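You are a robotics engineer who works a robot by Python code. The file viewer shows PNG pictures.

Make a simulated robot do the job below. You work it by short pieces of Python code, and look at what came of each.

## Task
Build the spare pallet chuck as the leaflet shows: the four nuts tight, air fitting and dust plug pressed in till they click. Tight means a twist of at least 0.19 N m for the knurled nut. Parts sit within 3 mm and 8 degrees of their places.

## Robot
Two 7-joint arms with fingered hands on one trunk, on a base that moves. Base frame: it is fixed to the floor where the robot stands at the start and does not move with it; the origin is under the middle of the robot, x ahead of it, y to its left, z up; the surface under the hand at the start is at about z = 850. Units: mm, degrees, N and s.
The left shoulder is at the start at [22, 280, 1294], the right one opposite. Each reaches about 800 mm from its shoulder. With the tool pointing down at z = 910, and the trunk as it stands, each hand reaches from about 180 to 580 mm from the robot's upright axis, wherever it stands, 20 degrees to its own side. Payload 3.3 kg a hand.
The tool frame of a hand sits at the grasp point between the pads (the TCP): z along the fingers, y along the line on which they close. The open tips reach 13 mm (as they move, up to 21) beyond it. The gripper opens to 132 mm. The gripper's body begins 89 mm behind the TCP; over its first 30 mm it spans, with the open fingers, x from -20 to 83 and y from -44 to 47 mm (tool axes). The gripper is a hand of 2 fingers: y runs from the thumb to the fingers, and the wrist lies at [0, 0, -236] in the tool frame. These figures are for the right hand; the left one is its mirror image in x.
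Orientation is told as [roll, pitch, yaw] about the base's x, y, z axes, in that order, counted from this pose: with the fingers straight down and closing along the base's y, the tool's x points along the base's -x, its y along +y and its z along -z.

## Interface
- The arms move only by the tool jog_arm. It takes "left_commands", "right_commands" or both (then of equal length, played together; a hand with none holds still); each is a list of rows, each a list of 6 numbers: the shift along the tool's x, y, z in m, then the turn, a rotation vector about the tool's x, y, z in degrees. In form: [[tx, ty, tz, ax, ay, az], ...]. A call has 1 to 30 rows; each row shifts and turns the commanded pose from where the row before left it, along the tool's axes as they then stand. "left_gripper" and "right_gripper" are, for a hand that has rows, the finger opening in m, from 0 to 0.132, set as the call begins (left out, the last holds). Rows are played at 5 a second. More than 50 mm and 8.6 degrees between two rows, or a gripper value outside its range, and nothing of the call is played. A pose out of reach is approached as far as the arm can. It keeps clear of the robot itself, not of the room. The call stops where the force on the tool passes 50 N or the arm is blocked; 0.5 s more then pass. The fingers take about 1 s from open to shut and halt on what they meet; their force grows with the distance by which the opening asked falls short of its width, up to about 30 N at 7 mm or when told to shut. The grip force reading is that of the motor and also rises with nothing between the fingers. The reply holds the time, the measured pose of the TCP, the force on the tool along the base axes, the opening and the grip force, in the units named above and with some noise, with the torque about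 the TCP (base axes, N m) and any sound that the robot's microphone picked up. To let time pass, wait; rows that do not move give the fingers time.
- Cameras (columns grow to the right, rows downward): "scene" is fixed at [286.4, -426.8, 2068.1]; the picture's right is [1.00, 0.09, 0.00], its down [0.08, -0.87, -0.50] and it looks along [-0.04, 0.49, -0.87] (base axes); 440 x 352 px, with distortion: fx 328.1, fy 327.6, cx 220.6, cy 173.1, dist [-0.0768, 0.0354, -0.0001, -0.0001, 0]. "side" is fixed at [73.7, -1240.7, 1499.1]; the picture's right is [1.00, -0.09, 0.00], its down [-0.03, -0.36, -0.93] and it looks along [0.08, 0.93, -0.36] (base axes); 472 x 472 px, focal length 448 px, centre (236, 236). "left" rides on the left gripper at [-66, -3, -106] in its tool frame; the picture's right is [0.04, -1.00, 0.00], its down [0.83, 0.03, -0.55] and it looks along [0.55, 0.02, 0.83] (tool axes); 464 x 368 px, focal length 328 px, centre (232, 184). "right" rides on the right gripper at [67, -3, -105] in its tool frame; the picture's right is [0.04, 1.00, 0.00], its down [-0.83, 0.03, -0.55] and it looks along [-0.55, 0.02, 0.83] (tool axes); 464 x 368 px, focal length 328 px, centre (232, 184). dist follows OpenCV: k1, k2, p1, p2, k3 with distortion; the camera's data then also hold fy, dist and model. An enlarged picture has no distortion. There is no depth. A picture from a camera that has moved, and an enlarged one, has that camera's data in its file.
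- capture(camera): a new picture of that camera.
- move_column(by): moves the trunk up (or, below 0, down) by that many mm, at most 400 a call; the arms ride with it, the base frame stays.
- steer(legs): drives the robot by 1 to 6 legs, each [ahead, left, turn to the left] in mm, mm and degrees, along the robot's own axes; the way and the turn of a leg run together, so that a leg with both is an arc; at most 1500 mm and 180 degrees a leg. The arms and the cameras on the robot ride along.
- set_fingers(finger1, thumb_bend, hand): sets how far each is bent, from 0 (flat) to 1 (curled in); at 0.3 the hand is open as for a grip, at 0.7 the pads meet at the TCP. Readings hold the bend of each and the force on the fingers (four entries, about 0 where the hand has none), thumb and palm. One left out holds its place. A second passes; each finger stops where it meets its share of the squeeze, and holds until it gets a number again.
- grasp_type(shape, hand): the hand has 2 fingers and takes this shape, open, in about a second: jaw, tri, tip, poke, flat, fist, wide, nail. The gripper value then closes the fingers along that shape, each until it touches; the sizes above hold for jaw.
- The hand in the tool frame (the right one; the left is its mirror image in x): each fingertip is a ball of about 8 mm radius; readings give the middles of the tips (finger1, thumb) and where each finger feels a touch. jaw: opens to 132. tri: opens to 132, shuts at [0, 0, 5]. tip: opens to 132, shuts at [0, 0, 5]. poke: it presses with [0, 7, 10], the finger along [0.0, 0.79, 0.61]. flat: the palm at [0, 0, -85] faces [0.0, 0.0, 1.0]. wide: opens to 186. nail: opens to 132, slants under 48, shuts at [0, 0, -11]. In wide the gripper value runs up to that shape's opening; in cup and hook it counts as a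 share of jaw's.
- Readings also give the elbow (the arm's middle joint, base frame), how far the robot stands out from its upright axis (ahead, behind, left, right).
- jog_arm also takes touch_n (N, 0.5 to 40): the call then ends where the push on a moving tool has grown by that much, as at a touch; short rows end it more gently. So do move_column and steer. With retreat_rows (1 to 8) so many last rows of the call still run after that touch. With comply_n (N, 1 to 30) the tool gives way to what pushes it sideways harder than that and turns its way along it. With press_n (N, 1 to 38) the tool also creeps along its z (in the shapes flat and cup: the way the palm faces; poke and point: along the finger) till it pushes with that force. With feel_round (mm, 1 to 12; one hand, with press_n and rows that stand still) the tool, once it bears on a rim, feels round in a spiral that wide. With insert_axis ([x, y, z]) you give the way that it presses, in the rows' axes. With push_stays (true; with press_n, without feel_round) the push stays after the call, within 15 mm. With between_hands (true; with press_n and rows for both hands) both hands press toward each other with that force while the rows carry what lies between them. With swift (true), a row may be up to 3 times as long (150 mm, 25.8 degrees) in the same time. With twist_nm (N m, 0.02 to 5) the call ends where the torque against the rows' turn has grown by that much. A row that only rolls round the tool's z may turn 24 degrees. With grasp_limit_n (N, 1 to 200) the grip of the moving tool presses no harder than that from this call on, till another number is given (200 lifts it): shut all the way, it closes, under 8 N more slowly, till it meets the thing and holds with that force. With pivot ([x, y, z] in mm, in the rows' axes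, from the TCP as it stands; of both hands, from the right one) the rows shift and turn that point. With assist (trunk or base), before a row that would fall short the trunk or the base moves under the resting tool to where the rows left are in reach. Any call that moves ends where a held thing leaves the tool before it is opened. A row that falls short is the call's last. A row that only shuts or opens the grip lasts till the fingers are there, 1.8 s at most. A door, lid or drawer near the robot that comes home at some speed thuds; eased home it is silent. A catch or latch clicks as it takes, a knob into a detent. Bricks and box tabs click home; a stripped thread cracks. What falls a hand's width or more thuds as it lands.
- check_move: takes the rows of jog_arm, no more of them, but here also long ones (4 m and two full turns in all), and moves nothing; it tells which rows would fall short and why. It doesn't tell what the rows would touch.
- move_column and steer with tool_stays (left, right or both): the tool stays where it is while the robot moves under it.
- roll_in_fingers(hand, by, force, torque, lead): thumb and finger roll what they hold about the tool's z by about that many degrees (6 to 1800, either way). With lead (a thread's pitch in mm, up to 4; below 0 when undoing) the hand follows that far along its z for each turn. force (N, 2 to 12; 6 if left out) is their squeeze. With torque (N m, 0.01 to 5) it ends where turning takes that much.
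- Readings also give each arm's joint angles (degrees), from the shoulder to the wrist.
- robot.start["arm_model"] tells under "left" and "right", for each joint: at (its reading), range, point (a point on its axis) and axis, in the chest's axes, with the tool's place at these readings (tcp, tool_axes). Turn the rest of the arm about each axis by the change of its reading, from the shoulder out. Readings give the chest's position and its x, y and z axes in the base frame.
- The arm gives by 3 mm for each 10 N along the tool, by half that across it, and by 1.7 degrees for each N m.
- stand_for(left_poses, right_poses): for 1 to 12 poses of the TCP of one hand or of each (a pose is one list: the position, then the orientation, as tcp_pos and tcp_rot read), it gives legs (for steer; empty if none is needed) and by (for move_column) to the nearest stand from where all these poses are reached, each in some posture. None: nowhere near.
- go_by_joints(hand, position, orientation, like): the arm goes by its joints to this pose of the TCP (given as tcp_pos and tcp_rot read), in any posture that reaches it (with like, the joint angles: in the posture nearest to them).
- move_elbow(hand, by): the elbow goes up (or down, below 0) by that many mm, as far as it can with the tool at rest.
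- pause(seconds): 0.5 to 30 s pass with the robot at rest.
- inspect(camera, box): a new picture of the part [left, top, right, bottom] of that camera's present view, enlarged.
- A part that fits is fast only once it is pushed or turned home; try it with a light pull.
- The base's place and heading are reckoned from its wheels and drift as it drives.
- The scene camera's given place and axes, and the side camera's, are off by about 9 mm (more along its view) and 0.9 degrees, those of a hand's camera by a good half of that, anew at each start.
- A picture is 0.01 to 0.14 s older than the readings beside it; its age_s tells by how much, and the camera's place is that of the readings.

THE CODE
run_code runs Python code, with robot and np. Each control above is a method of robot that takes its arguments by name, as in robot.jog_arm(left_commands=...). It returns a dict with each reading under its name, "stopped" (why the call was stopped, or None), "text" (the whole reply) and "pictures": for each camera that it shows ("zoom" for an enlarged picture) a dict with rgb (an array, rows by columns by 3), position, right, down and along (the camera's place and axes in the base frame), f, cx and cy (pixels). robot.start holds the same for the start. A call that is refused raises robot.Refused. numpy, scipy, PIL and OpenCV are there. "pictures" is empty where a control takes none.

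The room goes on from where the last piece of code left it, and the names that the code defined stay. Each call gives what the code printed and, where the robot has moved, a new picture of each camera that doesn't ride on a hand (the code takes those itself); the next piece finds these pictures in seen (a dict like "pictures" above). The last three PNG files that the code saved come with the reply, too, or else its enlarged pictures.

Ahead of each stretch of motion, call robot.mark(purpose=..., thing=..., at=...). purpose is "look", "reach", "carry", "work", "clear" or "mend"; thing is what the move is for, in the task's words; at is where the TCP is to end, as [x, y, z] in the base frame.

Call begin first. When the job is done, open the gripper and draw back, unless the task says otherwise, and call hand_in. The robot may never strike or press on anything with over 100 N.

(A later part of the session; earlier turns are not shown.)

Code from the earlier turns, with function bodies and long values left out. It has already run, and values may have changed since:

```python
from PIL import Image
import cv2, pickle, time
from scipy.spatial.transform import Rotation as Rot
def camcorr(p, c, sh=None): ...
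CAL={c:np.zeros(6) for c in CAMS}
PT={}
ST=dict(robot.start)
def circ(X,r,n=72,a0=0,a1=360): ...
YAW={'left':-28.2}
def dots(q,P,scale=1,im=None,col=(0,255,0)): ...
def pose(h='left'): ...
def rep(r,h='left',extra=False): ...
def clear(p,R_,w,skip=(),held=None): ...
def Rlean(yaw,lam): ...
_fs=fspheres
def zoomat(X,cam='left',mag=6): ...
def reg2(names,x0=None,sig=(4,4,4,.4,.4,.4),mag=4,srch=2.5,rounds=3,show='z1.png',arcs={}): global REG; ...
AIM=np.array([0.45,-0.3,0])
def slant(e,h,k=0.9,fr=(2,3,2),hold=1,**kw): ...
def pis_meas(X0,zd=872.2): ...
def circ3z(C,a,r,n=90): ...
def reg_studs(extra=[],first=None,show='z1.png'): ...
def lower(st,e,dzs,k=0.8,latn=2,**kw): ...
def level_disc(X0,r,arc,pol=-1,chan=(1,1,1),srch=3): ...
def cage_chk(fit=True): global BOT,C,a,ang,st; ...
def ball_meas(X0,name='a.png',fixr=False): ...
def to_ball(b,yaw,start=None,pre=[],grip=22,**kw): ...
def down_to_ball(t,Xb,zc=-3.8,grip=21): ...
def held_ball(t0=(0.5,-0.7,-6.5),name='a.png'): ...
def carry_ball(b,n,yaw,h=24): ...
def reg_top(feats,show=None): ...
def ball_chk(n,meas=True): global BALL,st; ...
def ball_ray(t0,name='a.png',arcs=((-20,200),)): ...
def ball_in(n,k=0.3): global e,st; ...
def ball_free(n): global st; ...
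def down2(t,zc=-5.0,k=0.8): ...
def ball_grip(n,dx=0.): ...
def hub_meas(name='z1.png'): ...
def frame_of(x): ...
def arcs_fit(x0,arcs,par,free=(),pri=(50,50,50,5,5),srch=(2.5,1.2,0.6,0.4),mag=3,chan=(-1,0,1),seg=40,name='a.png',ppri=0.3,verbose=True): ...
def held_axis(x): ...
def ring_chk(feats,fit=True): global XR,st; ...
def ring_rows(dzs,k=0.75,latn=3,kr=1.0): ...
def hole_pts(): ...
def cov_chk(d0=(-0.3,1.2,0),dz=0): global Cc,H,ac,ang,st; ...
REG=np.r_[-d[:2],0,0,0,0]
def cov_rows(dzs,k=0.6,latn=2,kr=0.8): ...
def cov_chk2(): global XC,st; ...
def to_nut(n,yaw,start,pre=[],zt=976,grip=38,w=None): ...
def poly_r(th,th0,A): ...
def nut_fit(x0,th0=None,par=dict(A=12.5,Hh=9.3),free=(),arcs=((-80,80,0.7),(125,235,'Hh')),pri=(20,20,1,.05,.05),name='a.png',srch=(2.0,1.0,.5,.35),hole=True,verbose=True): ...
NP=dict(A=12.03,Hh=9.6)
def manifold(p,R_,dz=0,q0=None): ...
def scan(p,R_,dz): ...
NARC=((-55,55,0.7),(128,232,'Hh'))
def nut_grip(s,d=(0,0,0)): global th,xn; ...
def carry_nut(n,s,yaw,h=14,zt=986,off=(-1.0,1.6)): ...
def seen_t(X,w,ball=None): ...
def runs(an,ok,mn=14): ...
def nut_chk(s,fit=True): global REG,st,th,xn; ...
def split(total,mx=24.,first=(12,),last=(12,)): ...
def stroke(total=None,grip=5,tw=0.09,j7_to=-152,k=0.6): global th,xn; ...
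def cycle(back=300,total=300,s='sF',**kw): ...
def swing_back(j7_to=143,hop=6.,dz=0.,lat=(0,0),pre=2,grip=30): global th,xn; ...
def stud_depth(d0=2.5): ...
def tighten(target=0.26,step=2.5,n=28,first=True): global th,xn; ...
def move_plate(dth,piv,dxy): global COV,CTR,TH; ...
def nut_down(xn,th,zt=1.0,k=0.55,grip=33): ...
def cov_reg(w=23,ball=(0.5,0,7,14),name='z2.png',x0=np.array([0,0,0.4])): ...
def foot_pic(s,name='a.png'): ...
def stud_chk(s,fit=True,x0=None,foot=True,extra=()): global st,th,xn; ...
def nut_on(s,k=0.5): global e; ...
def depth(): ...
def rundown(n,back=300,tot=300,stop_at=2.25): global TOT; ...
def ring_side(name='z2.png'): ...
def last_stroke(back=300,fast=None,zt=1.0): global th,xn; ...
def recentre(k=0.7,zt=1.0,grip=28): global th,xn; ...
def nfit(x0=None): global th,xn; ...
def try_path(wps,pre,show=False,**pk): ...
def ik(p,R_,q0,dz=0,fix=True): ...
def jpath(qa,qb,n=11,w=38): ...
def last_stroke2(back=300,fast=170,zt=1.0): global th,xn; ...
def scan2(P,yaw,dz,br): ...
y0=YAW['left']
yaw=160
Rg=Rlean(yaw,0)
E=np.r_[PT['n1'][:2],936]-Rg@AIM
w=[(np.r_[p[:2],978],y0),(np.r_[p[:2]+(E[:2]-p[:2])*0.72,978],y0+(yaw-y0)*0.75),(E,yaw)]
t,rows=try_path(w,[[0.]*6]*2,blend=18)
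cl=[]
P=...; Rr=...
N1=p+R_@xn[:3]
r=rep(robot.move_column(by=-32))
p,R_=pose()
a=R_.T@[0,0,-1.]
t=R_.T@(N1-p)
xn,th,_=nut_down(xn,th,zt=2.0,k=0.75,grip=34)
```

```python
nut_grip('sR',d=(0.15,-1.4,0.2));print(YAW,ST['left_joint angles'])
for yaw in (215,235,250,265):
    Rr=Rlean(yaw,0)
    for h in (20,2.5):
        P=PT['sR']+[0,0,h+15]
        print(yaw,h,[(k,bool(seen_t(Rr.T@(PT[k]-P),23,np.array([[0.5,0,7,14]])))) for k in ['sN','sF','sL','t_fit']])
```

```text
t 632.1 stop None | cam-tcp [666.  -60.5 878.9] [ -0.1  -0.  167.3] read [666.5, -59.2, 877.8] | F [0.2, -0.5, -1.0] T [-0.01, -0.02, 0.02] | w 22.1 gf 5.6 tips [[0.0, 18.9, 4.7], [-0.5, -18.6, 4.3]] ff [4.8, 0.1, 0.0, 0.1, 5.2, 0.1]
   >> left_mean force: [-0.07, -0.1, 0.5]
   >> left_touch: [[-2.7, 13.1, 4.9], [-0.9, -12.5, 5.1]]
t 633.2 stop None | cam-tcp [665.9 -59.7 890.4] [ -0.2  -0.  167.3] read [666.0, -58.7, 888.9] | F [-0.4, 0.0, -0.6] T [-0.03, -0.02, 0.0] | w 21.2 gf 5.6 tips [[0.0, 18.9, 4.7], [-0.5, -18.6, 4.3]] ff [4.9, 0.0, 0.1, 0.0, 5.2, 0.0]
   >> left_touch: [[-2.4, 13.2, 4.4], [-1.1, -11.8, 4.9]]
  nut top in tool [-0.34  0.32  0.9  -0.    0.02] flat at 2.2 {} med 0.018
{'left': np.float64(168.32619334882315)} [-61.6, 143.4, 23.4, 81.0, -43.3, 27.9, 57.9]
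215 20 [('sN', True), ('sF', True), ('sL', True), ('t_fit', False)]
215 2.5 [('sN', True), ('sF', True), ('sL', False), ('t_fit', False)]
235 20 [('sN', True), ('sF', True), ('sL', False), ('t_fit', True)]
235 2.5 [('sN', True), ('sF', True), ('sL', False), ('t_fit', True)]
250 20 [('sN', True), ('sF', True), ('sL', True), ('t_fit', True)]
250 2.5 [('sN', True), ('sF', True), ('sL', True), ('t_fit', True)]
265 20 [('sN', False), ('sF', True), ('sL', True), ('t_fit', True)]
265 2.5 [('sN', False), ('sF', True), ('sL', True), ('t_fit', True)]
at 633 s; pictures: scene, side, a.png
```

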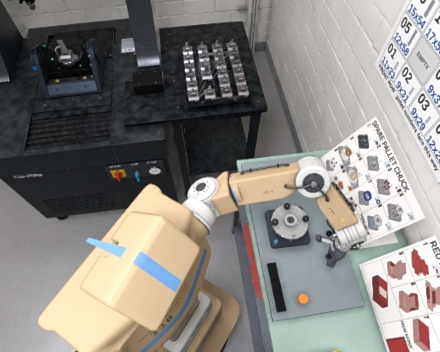

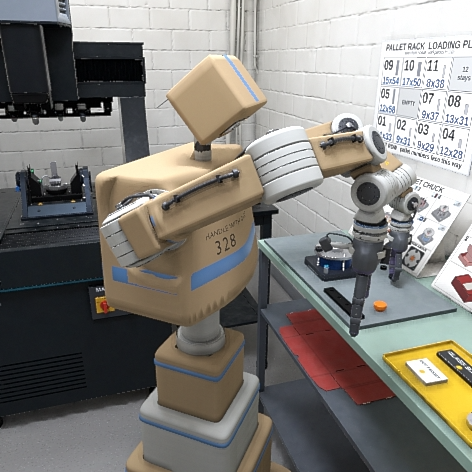

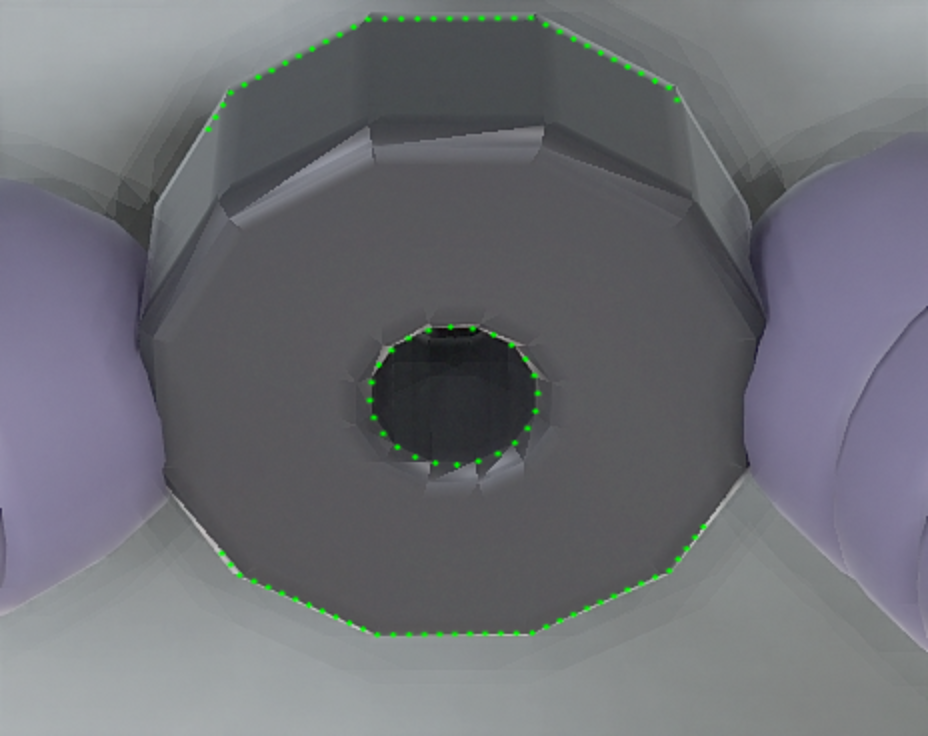

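```python
r=carry_nut('n1','sR',250,h=18,zt=984,off=(0,0))
e=stud_chk('sR')
```

```text
t 636.6 stop None | cam-tcp [525.  -11.2 978.9] [   0.1   -0.2 -110. ] read [525.1, -9.0, 976.0] | F [-0.7, -0.1, -0.4] T [-0.03, 0.01, -0.05] | w 20.2 gf 6.1 tips [[0.3, 18.3, 5.6], [-0.5, -18.6, 4.3]] ff [4.9, 0.0, 0.1, 0.0, 4.7, 0.1]
   >> left_touch: [[-0.8, 11.7, 5.3], [-0.7, -11.3, 5.0]]
   rows 15 clear (17.3, 'sR', 13) err [ 0.1 -1.8 -0.2] q [-27.7, 118.9, 26.5, 125.2, -70.3, 16.9, 149.1]
  nut top in tool [-0.39 -0.39  0.64 -0.1  -0.02] flat at 3.0 {} med 0.120
  reg ['sN', 'sL', 'sF', 't_fit'] [ 0.79  0.11 -1.31  0.02  0.   -0.14] rms 0.80
  nut bottom - stud top [ 0.32 -1.61 16.73] tool [ -1.46   0.89 -16.72] tilt [ 0.  -0.3]
at 637 s; pictures: scene, side, z3.png, z1.png, a.png
```

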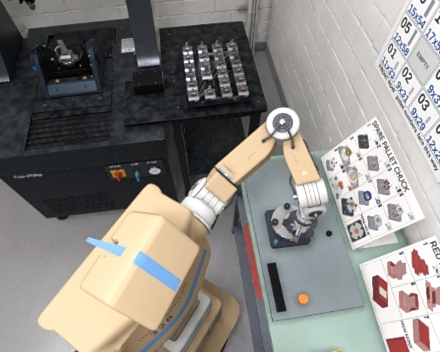

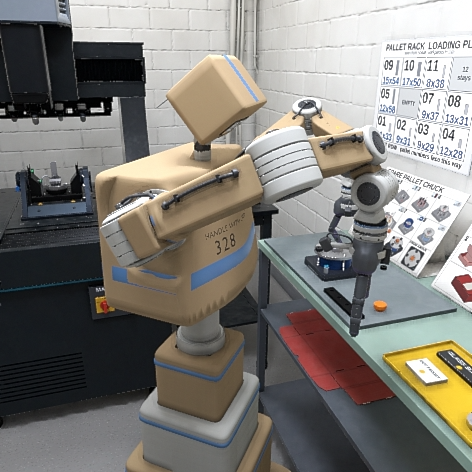

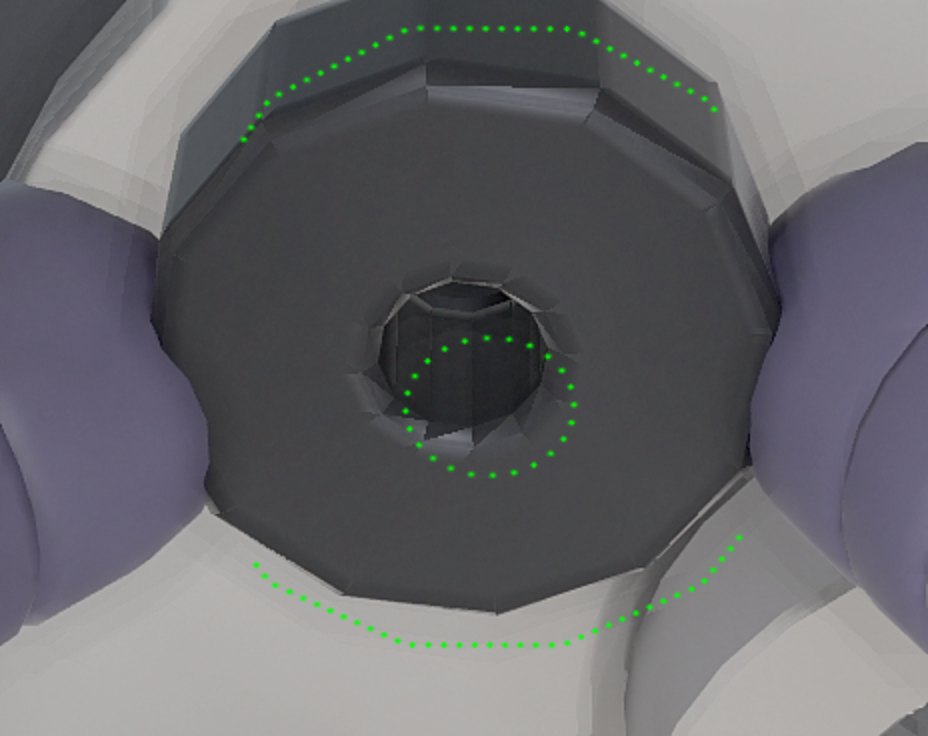

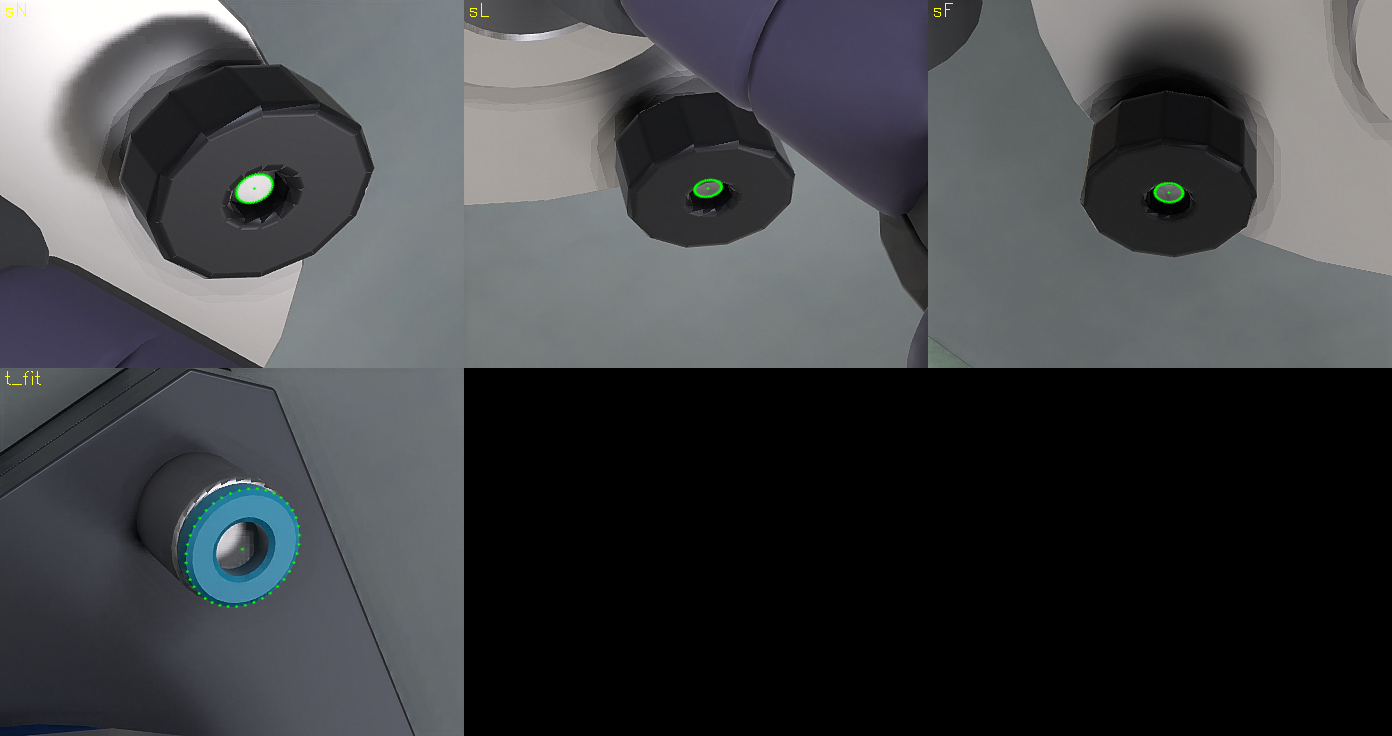

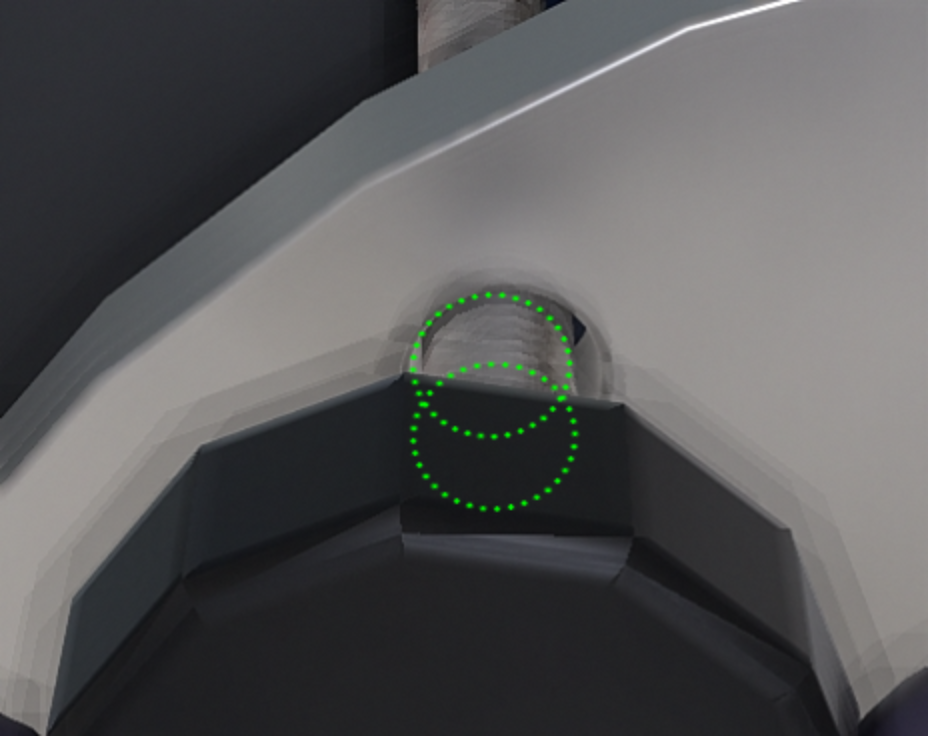

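```python
xn,th,_=nut_fit(np.r_[-2.5,0.5,0.9,0,0],None,NP,pri=(5,5,2,3,3),arcs=NARC,srch=(2,1,.5,.35,.3),name='z2.png')
xn,th,_=nut_fit(xn,th,NP,pri=(5,5,2,3,3),arcs=NARC,srch=(1,.5,.35,.3),name='z2.png')
p,R_=pose()
st=reg2(['sN','sL','sF'],x0=REG,sig=(4,4,1.0,.08,.08,.3),srch=1.0,show=None)
e=st[0]+st[1]@(xn[:3]+held_axis(xn)*14)-PT['sR'];print(e,np.degrees((st[1]@held_axis(xn))[:2]))
z=zoomat(PT['sR']-[0,0,11],'left',6);q=camcorr(z,CAL['left'],REG)
Image.fromarray(cv2.resize(dots(q,np.vstack([circ(PT['sR']-[0,0,11.9],3,36),circ(PT['sR']-[0,0,36],3,36)])),None,fx=2,fy=2)).save('a.png')
```

```text
nut top in tool [-2.66  0.55  0.97  2.49 -0.24] flat at 10.8 {} med 0.031
  nut top in tool [-2.65  0.56  1.    2.54 -0.28] flat at 10.7 {} med 0.028
  reg ['sN', 'sL', 'sF'] [ 1.06 -0.28 -0.93  0.    0.03 -0.06] rms 0.51
[ 0.73452054 -3.82560852 16.73601513] [0.64218371 2.2193092 ]
at 637 s; pictures: z2.png, a.png
```

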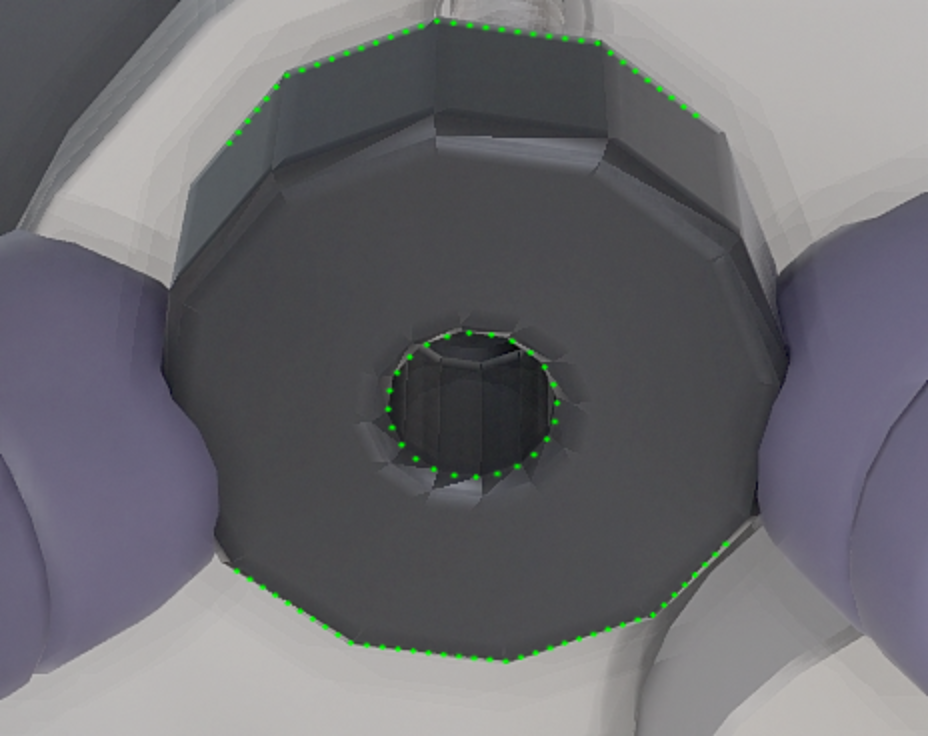

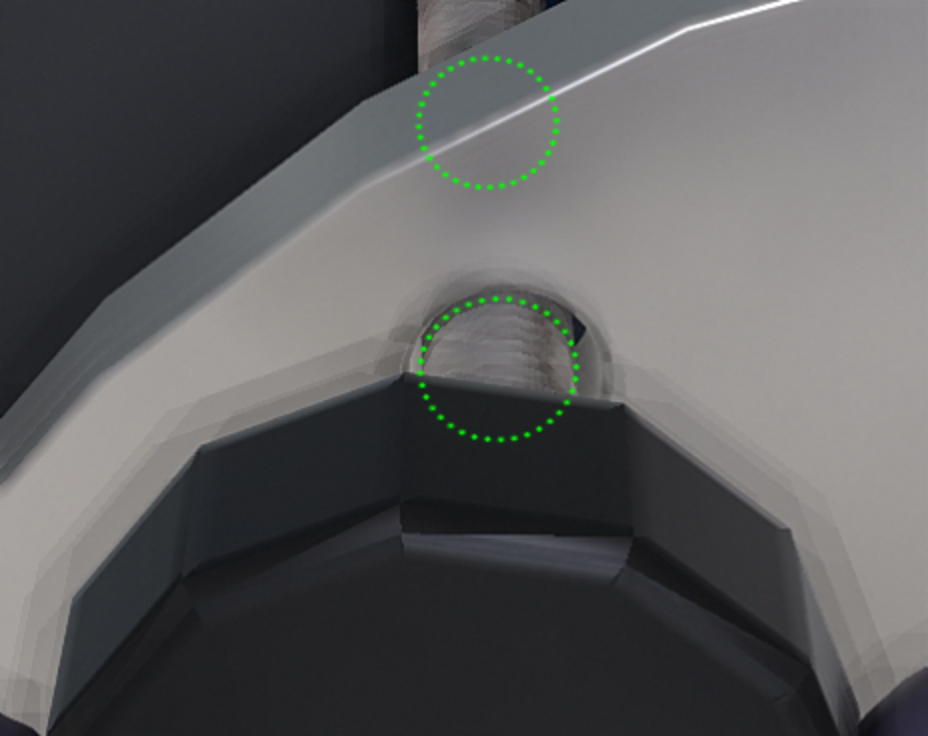

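```python
r=slant(e,2.2,0.9,fr=(3,3,1.5),hold=1,grasp_limit_n=3.5)
def chk2(s,fs):
    global xn,th,st
    xn,th,_=nut_fit(xn,None,NP,pri=(5,5,2,3,3),arcs=NARC,srch=(2,1,.5,.35,.3),name='z2.png')
    st=reg2(fs,x0=REG*[1,1,1,0,0,1],sig=(4,4,1.0,.08,.08,.3),srch=1.2,show='z1.png')
    e=st[0]+st[1]@(xn[:3]+held_axis(xn)*14)-PT[s];print('  nut bottom - stud top',e.round(2),'tool',(st[1].T@e).round(2),'tilt',np.degrees((st[1]@held_axis(xn))[:2]).round(1));return e
e=chk2('sR',['sN','sL','sF'])
```

```text
t 637.8 stop None | cam-tcp [524.1  -8.2 964.7] [   0.2   -0.1 -110.1] read [524.5, -6.4, 960.9] | F [0.5, 0.0, -0.4] T [-0.01, 0.02, 0.03] | w 20.2 gf 3.5 tips [[0.3, 18.3, 5.6], [-0.5, -18.6, 4.3]] ff [3.4, 0.0, 0.1, 0.0, 3.5, 0.0]
   >> left_touch: [[-0.7, 10.7, 4.9], [-1.0, -11.2, 4.5]]
  nut top in tool [-2.57  0.34  1.28  2.64 -0.05] flat at 10.4 {} med 0.022
  reg ['sN', 'sL', 'sF'] [ 0.31 -0.69 -1.83 -0.01  0.03 -0.08] rms 0.69
  nut bottom - stud top [-0.99 -1.05  1.36] tool [-1.33 -0.57 -1.35] tilt [0.9 2.3]
at 638 s; pictures: scene, side, z2.png, z1.png
```

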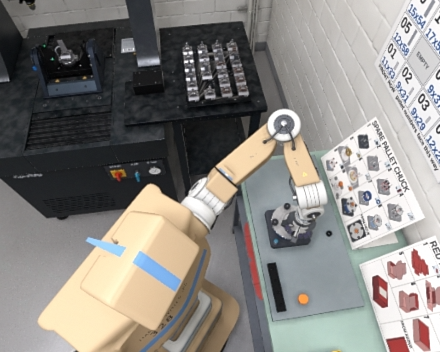

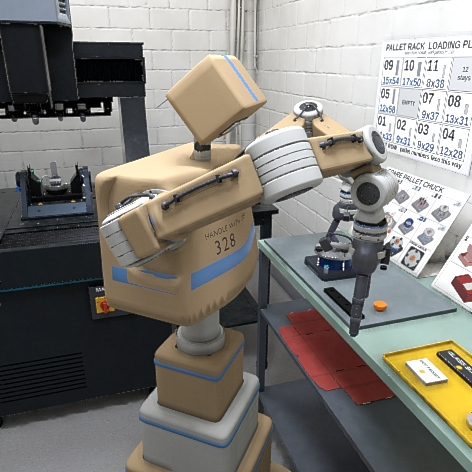

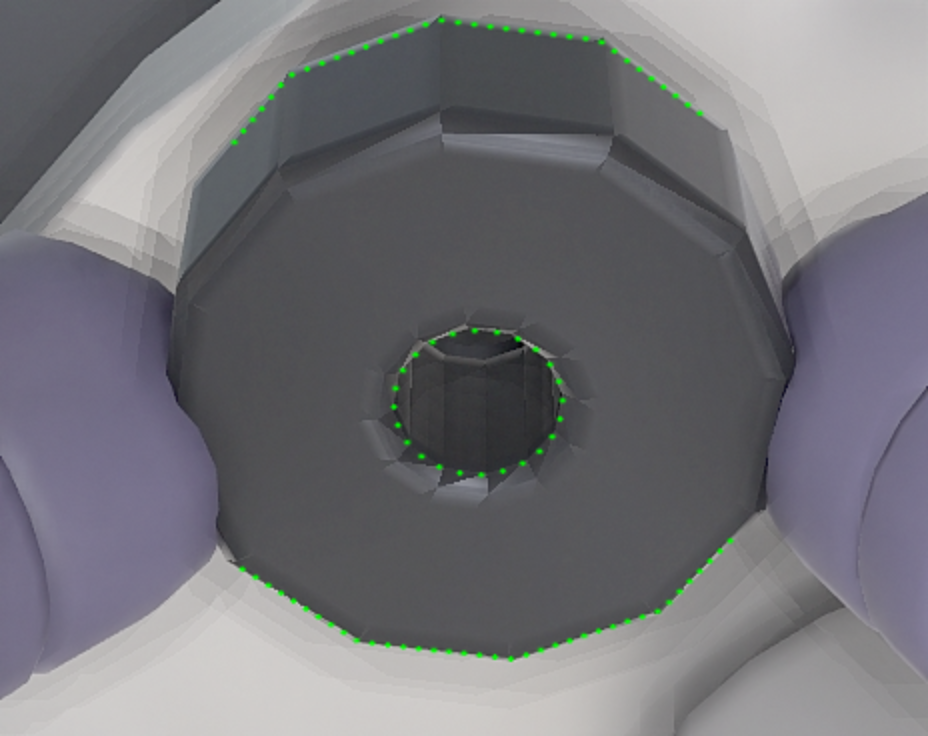

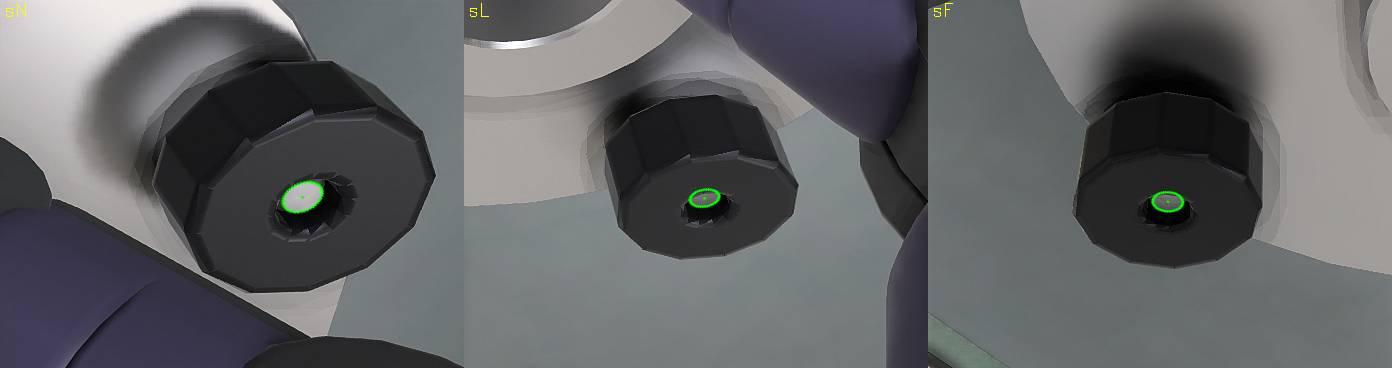

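```python
r=lower(st,e,[0.1,0.3,0.6,1.0,1.3,1.5,1.6,1.2,0.9,0.7,0.5,0],k=0.8,latn=2,touch_n=3.0)
e=chk2('sR',['sN','sL','sF']);print(stud_depth(6))
```

```text
t 640.9 stop None | cam-tcp [524.6  -7.6 954.9] [   0.2   -0.3 -110. ] read [524.8, -3.9, 952.0] | F [-0.7, -0.5, -1.1] T [0.0, -0.02, -0.01] | w 20.2 gf 4.1 tips [[0.3, 18.3, 5.6], [-0.5, -18.6, 4.3]] ff [3.3, 0.0, 0.1, 0.0, 3.4, 0.0]
   >> left_touch: [[-0.8, 11.8, 4.9], [-0.1, -11.1, 5.0]]
  nut top in tool [-2.61  0.46  1.33  2.58 -0.06] flat at 10.5 {} med 0.016
  reg ['sN', 'sL', 'sF'] [ 0.  0. -0. -0.  0.  0.] rms 3.90
  nut bottom - stud top [-0.75  0.11 -6.57] tool [-0.12 -0.77  6.57] tilt [0.9 2.1]
  stud top below nut top 6.91 (e 0.016)
6.905037609857168
at 641 s; pictures: scene, side, z2.png, z1.png
```

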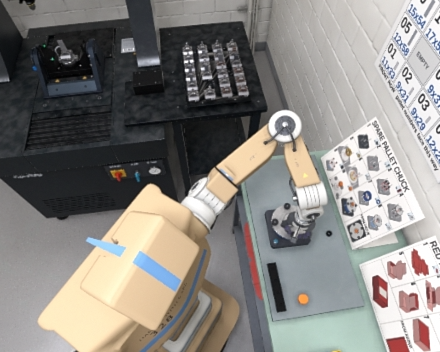

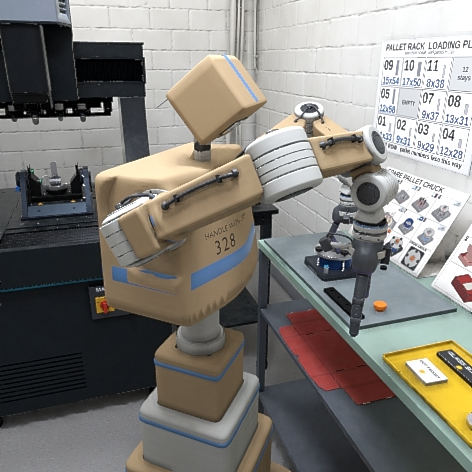

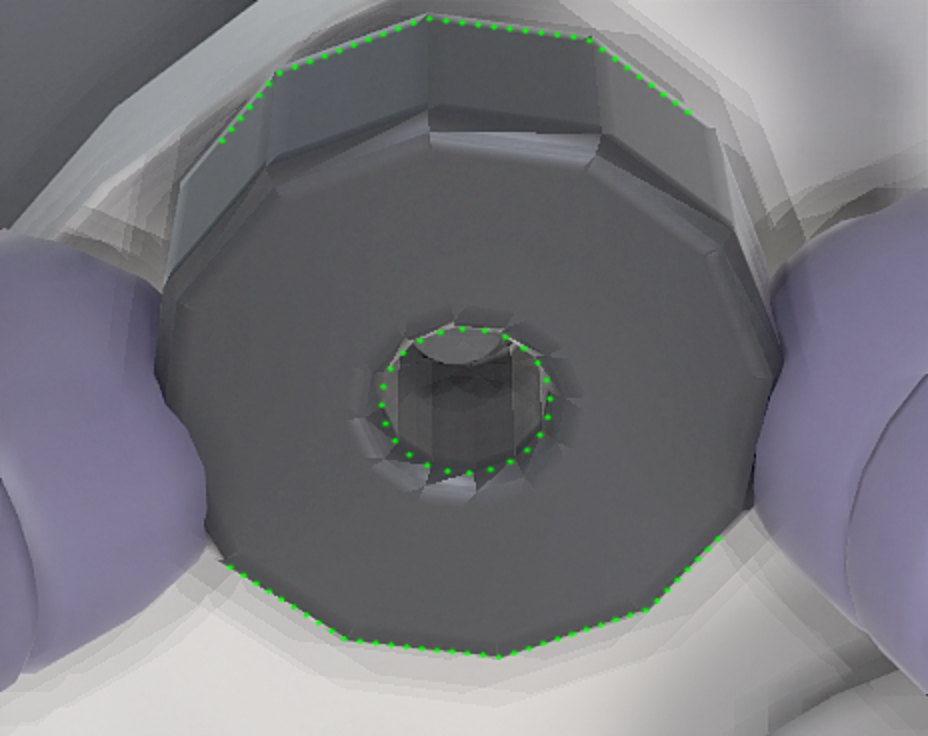

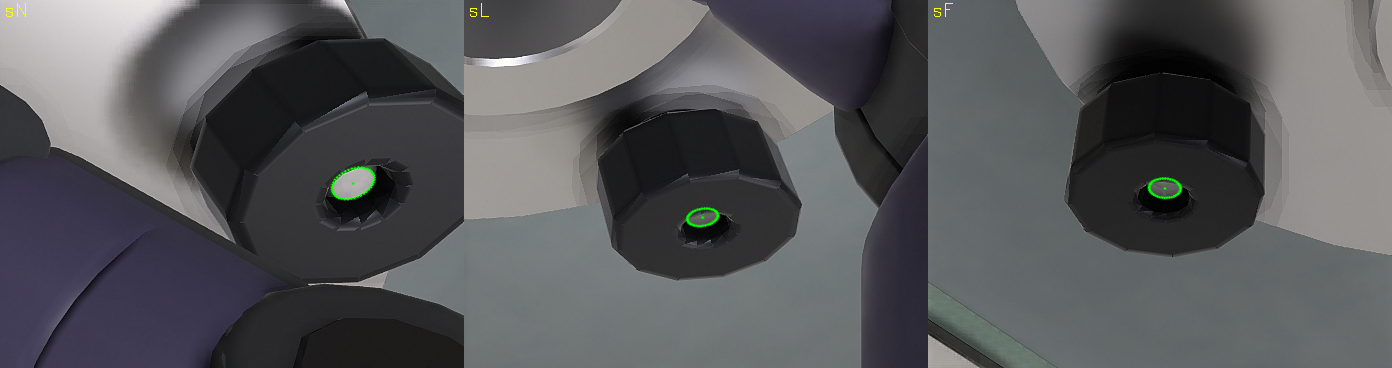

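```python
r=rep(robot.jog_arm(left_commands=[[0,0,v/1000,0,0,0] for v in (0.6,0.5,0.3,0)],touch_n=2.5))
xn,th,_=nut_fit(xn,None,NP,pri=(5,5,2,3,3),arcs=NARC,srch=(2,1,.5,.35,.3),name='z2.png');print(stud_depth(6))
robot.mark(purpose='work',thing='knurled nut',at=[float(PT['sR'][0]),float(PT['sR'][1]),947.3])
recentre(k=0.8,zt=1.0,grip=30);print(stud_depth(6),ST['left_joint angles'],YAW)
```

```text
t 641.9 stop None | cam-tcp [524.9  -7.1 954.1] [   0.2   -0.3 -110.1] read [524.4, -4.4, 949.1] | F [0.2, 0.1, 1.4] T [0.02, 0.01, 0.03] | w 19.7 gf 3.8 tips [[0.3, 18.3, 5.6], [-0.5, -18.6, 4.3]] ff [3.1, 0.0, 0.0, 0.0, 3.5, 0.0]
   >> left_touch: [[-1.5, 11.5, 4.7], [-1.1, -10.7, 4.5]]
  nut top in tool [-2.35  0.4   0.76  0.24 -0.12] flat at 10.5 {} med 0.020
  stud top below nut top 6.17 (e 0.014)
6.17195148845431
t 643.6 stop None | cam-tcp [523.9  -8.9 949.5] [   0.3   -0.2 -120.2] read [524.1, -7.7, 948.6] | F [-0.8, -0.5, 0.9] T [0.01, 0.03, 0.03] | w 29.3 gf 0.0 tips [[0.9, 23.3, 5.0], [-0.5, -24.1, 5.1]] ff [0.0, 0.0, 0.1, 0.1, 0.0, 0.0]
  nut top in tool [ 0.66  0.51 -1.11  0.21 -0.28] flat at 0.1 {} med 0.017
  stud top below nut top 6.20 (e 0.021)
6.1999986428581675 [-31.7, 118.1, 24.4, 125.6, -66.6, 12.1, 138.7] {'left': np.float64(239.52049916150418)}
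at 644 s; pictures: scene, side, z2.png, a.png
```

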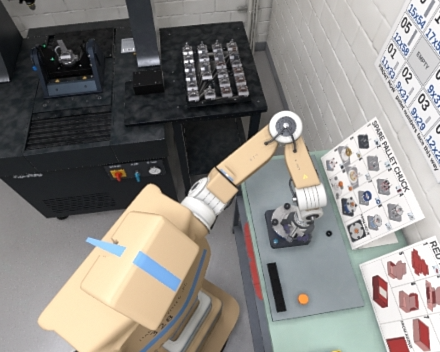

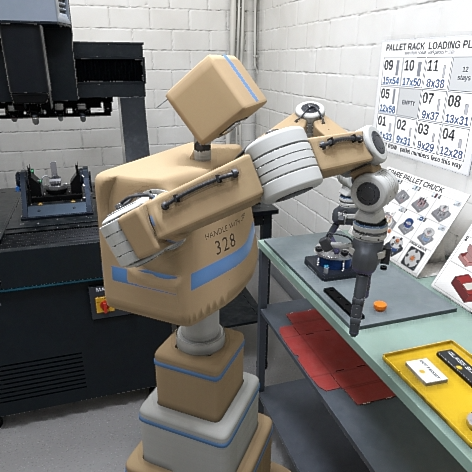

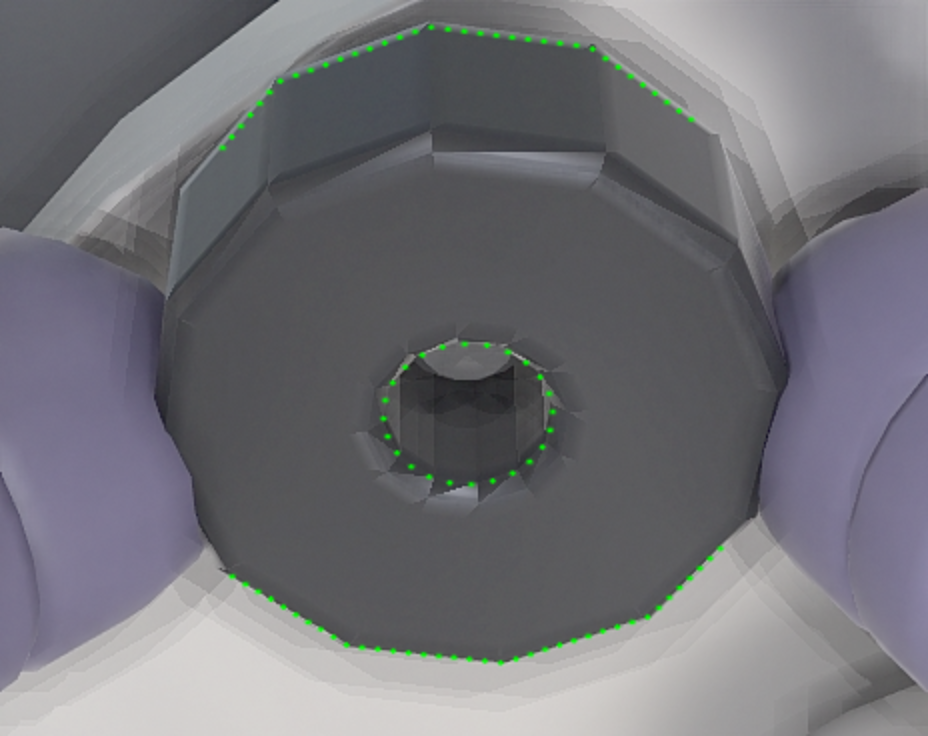

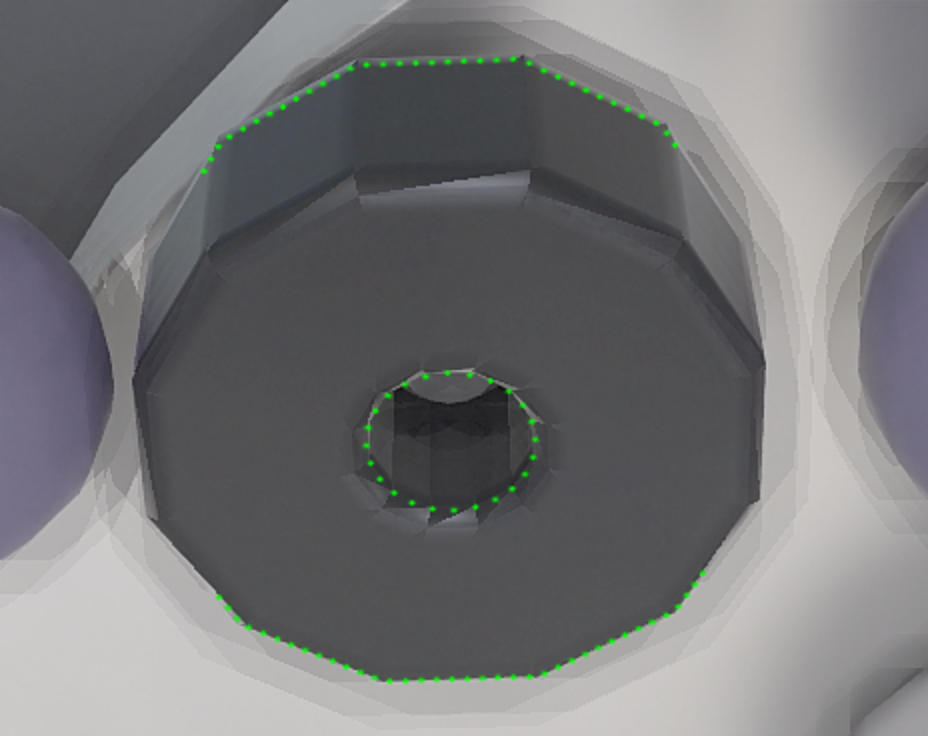

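```python
DEP=[6.2]
r=stroke(298,k=0.6);DEP[0]=stud_depth(5.4);print(YAW)
```

```text
t 644.7 stop None | cam-tcp [523.   -9.5 953.2] [   0.3   -0.3 -120.2] read [525.6, -7.5, 950.4] | F [-0.4, -0.1, 0.5] T [-0.01, -0.03, -0.02] | w 20.6 gf 2.8 tips [[0.1, 18.4, 6.0], [-0.5, -19.4, 5.2]] ff [3.0, 0.0, 0.0, 0.0, 3.0, 0.1]
   >> left_touch: [[-1.0, 13.0, 4.9], [-1.2, -12.2, 4.8]]
t 648.2 stop None | cam-tcp [525.9  -8.8 953. ] [  0.   -0.2 -58.7] read [524.7, -6.6, 951.2] | F [-0.5, -3.9, 0.3] T [-0.04, -0.01, -0.01] | w 19.0 gf 4.2 tips [[1.0, 17.0, 5.7], [-0.5, -19.4, 5.2]] ff [3.2, 0.1, 0.0, 0.0, 6.0, 0.1]
   >> left_touch: [[-0.9, 10.7, 4.6], [1.2, -12.0, 5.6]]
   turned 299 of 298 q [-25.1, 129.2, 7.8, 126.1, -50.4, 14.5, -158.0]
  nut top in tool [ 0.31 -1.23  0.41  0.17 -0.03] flat at 1.3 {} med 0.012
  stud top below nut top 5.59 (e 0.021)
{'left': np.float64(-59.00555100046711)}
at 648 s; pictures: scene, side, a.png
```

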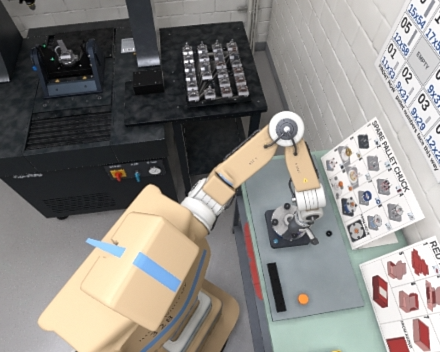

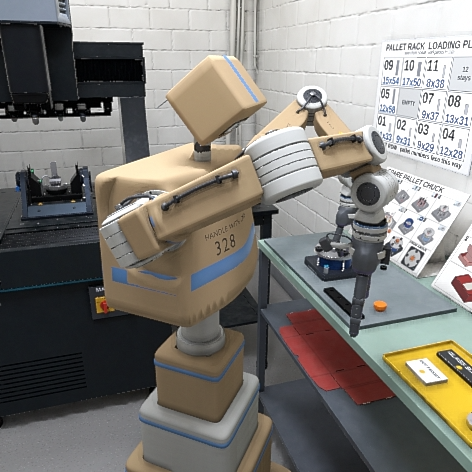

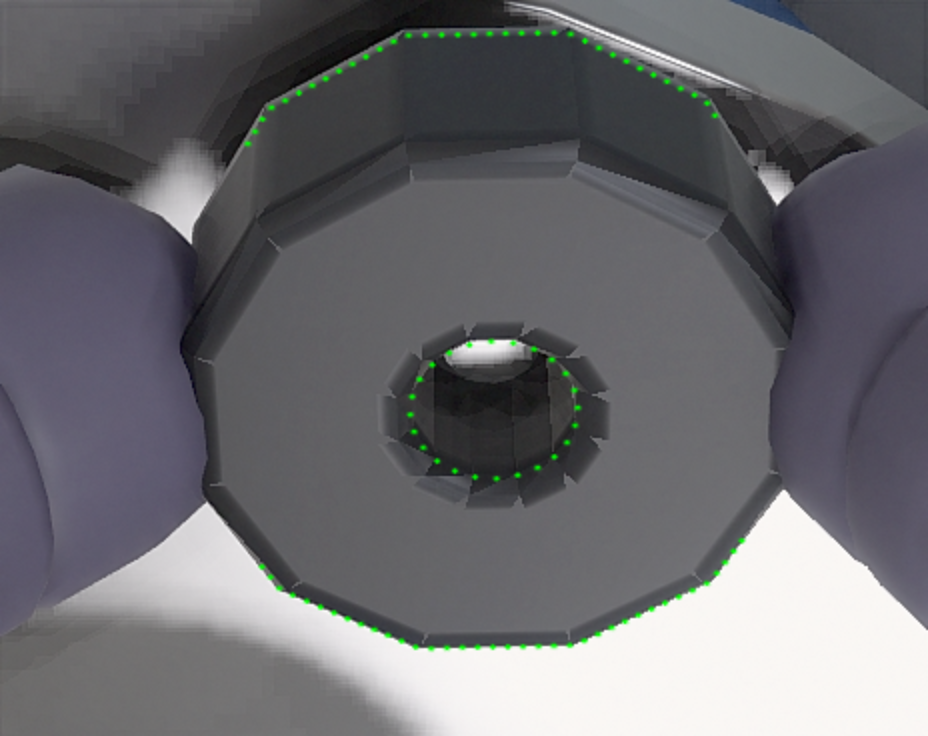

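```python
r=rundown(4,tot=None,stop_at=2.9)
```

```text
t 657.5 stop None open [-0.5 -1.5  2.7] end [-0.3 -0.7  0.8] th 4.1 F [1.7, -2.6, -0.5] Tz 0.02 yaw -59 j7 -157.8 depth 4.82 []
t 666.6 stop None open [ 0.1 -0.4  1.3] end [-0.1 -0.7  1.6] th 3.1 F [1.3, -1.2, 1.2] Tz 0.0 yaw -60 j7 -157.6 depth 3.99 []
t 675.5 stop None open [0.9 0.4 2.1] end [ 0.2 -0.3  1.5] th 3.0 F [1.4, -1.6, -0.1] Tz 0.04 yaw -60 j7 -157.1 depth 3.27 []
t 684.7 stop None open [0.1 0.3 0.9] end [ 0.4 -1.   2.4] th 2.8 F [0.5, -4.7, -0.2] Tz 0.02 yaw -60 j7 -157.6 depth 2.48 []
at 685 s; pictures: scene, side, z1.png, a.png
```

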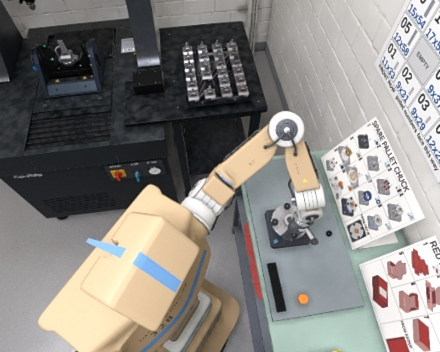

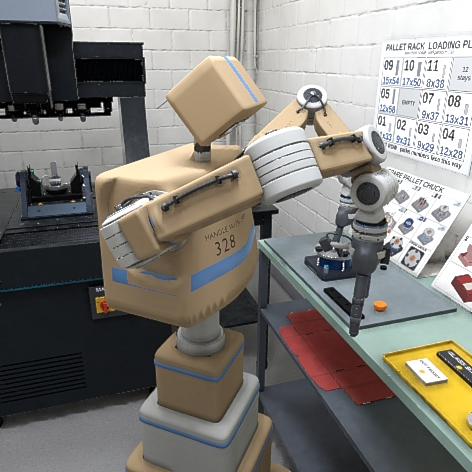

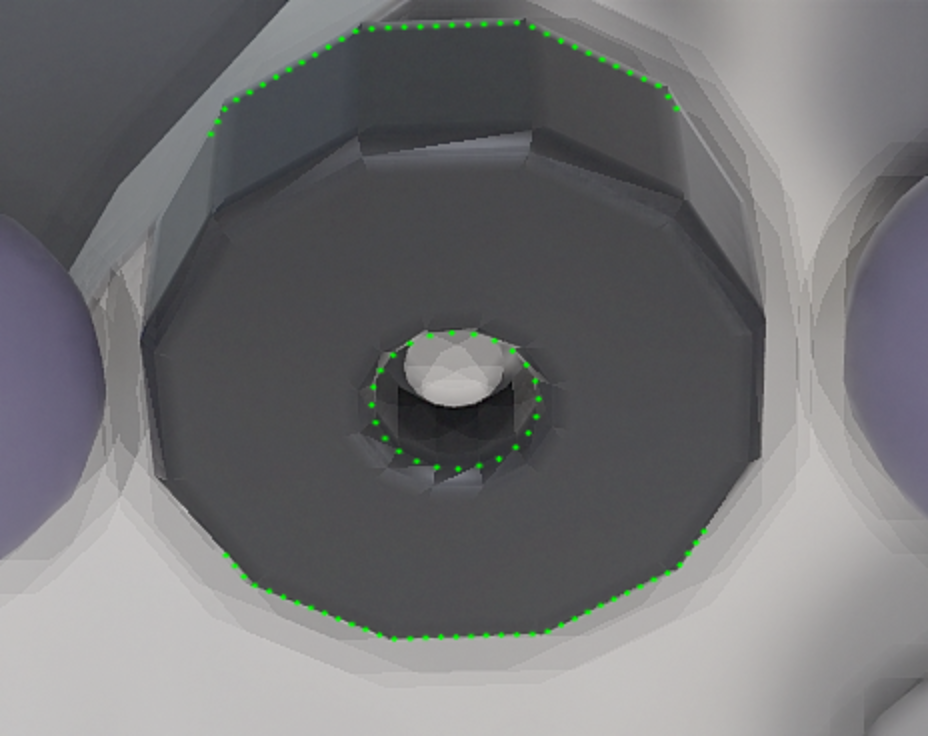

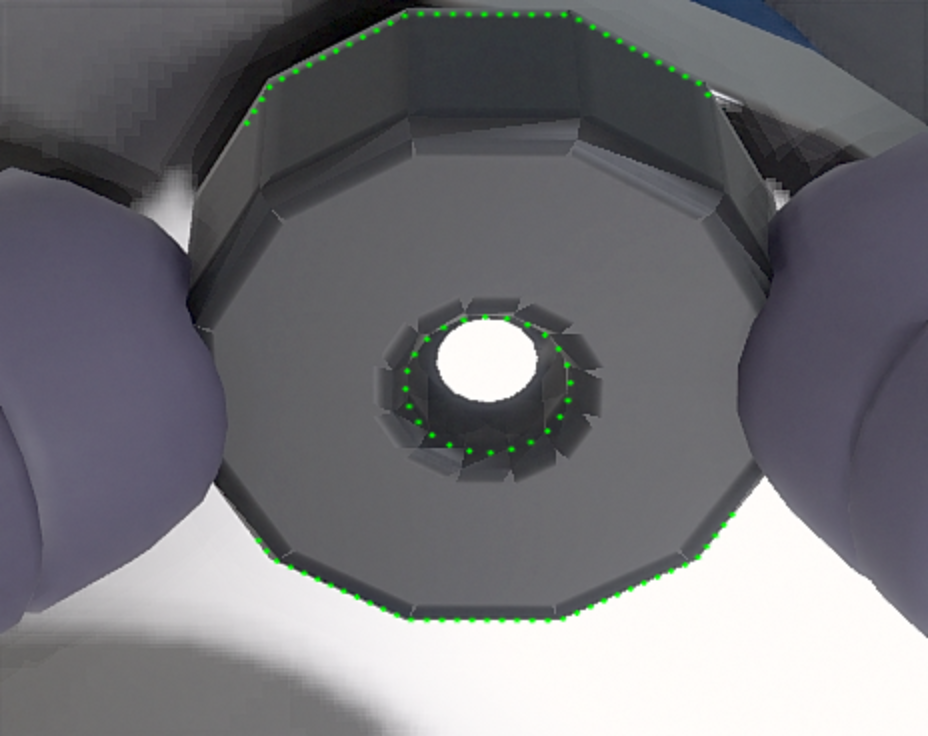

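```python
for w_ in (20.5,26,30):
    print(w_,[(y_,clear(np.r_[PT['sR'][:2],949.5],Rlean(y_,0),w_,('sR','cov','ring'),None)[0]) for y_ in (10.85,20,30,40,50,60)])
print(_fs(21)[:12])
```

```text
20.5 [(10.85, 3.8), (20, 4.2), (30, 5.6), (40, 7.9), (50, 10.9), (60, 14.3)]
26 [(10.85, 1.5), (20, 2.0), (30, 3.6), (40, 6.2), (50, 9.6), (60, 13.5)]
30 [(10.85, -0.3), (20, 0.2), (30, 2.1), (40, 5.0), (50, 8.7), (60, 13.0)]
[[  0.          18.2          4.5          8.2       ]
 [  0.          20.2          0.58333333   8.58333333]
 [  0.          22.2         -3.33333333   8.96666667]
 [  0.          24.2         -7.25         9.35      ]
 [  0.          26.2        -11.16666667   9.73333333]
 [  0.          28.2        -15.08333333  10.11666667]
 [  0.          30.2        -19.          10.5       ]
 [  0.          30.2        -19.          10.5       ]
 [  0.          32.875      -23.66666667  10.83333333]
 [  0.          35.55       -28.33333333  11.16666667]
 [  0.          38.225      -33.          11.5       ]
 [  0.          40.9        -37.66666667  11.83333333]]
at 685 s; pictures: none, as the robot has not moved
```

```python
r=last_stroke2(back=300,fast=150)
```

```text
t 689.3 stop None | cam-tcp [524.5  -8.8 950.7] [   0.2   -0.1 -121.3] read [524.0, -7.1, 947.8] | F [0.5, -0.1, -0.3] T [0.01, -0.04, -0.05] | w 29.3 gf 0.0 tips [[0.1, 21.4, 5.2], [-0.1, -23.2, 4.8]] ff [0.1, 0.0, 0.0, 0.0, 0.1, 0.0]
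   back 297 q [-30.2, 120.6, 20.7, 125.5, -63.3, 12.6, 138.3]
  nut top in tool [ 0.2  -0.23  1.4   0.07 -0.16] flat at -0.1 {} med 0.020
[-0.  0.  0.]
t 690.3 stop None | cam-tcp [524.4  -8.6 950.4] [   0.1   -0.1 -121.4] read [523.9, -6.9, 947.4] | F [-0.1, -0.3, 0.0] T [0.03, -0.01, -0.01] | w 22.6 gf 7.2 tips [[0.4, 18.8, 4.9], [0.1, -17.8, 3.5]] ff [5.5, 0.0, 0.0, 0.0, 5.7, 0.1]
   >> left_mean force: [-0.32, 0.37, -0.07]
   >> left_touch: [[-0.7, 12.6, 4.8], [-0.5, -12.0, 4.1]]
t 694.7 stop stopped in row 19 (left hand): the torque grew by the amount asked; the commanded pose is now the measured one | cam-tcp [524.   -8.3 949.8] [-0.   0.2  8.6] read [524.3, -6.9, 947.3] | F [1.0, -1.0, 0.5] T [-0.01, -0.01, 0.06] | w 21.1 gf 7.0 tips [[0.2, 17.2, 4.4], [-0.1, -19.8, 4.0]] ff [6.0, 0.0, 0.0, 0.0, 7.4, 0.0]
   >> left_touch: [[-0.6, 10.4, 4.2], [0.9, -13.4, 4.3]]
   >> stopped in row 19 (left hand): the torque grew by the amount asked; the commanded pose is now the measured one
   turned 230 of 294 yaw 7 [-26.5, 127.7, 10.0, 125.9, -52.4, 13.9, -90.9]
  nut top in tool [ 1.26 -1.24  1.45 -0.23  0.02] flat at -4.3 {} med 0.021
  stud top below nut top 1.92 (e 0.010)
at 695 s; pictures: scene, side, z1.png, a.png
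```

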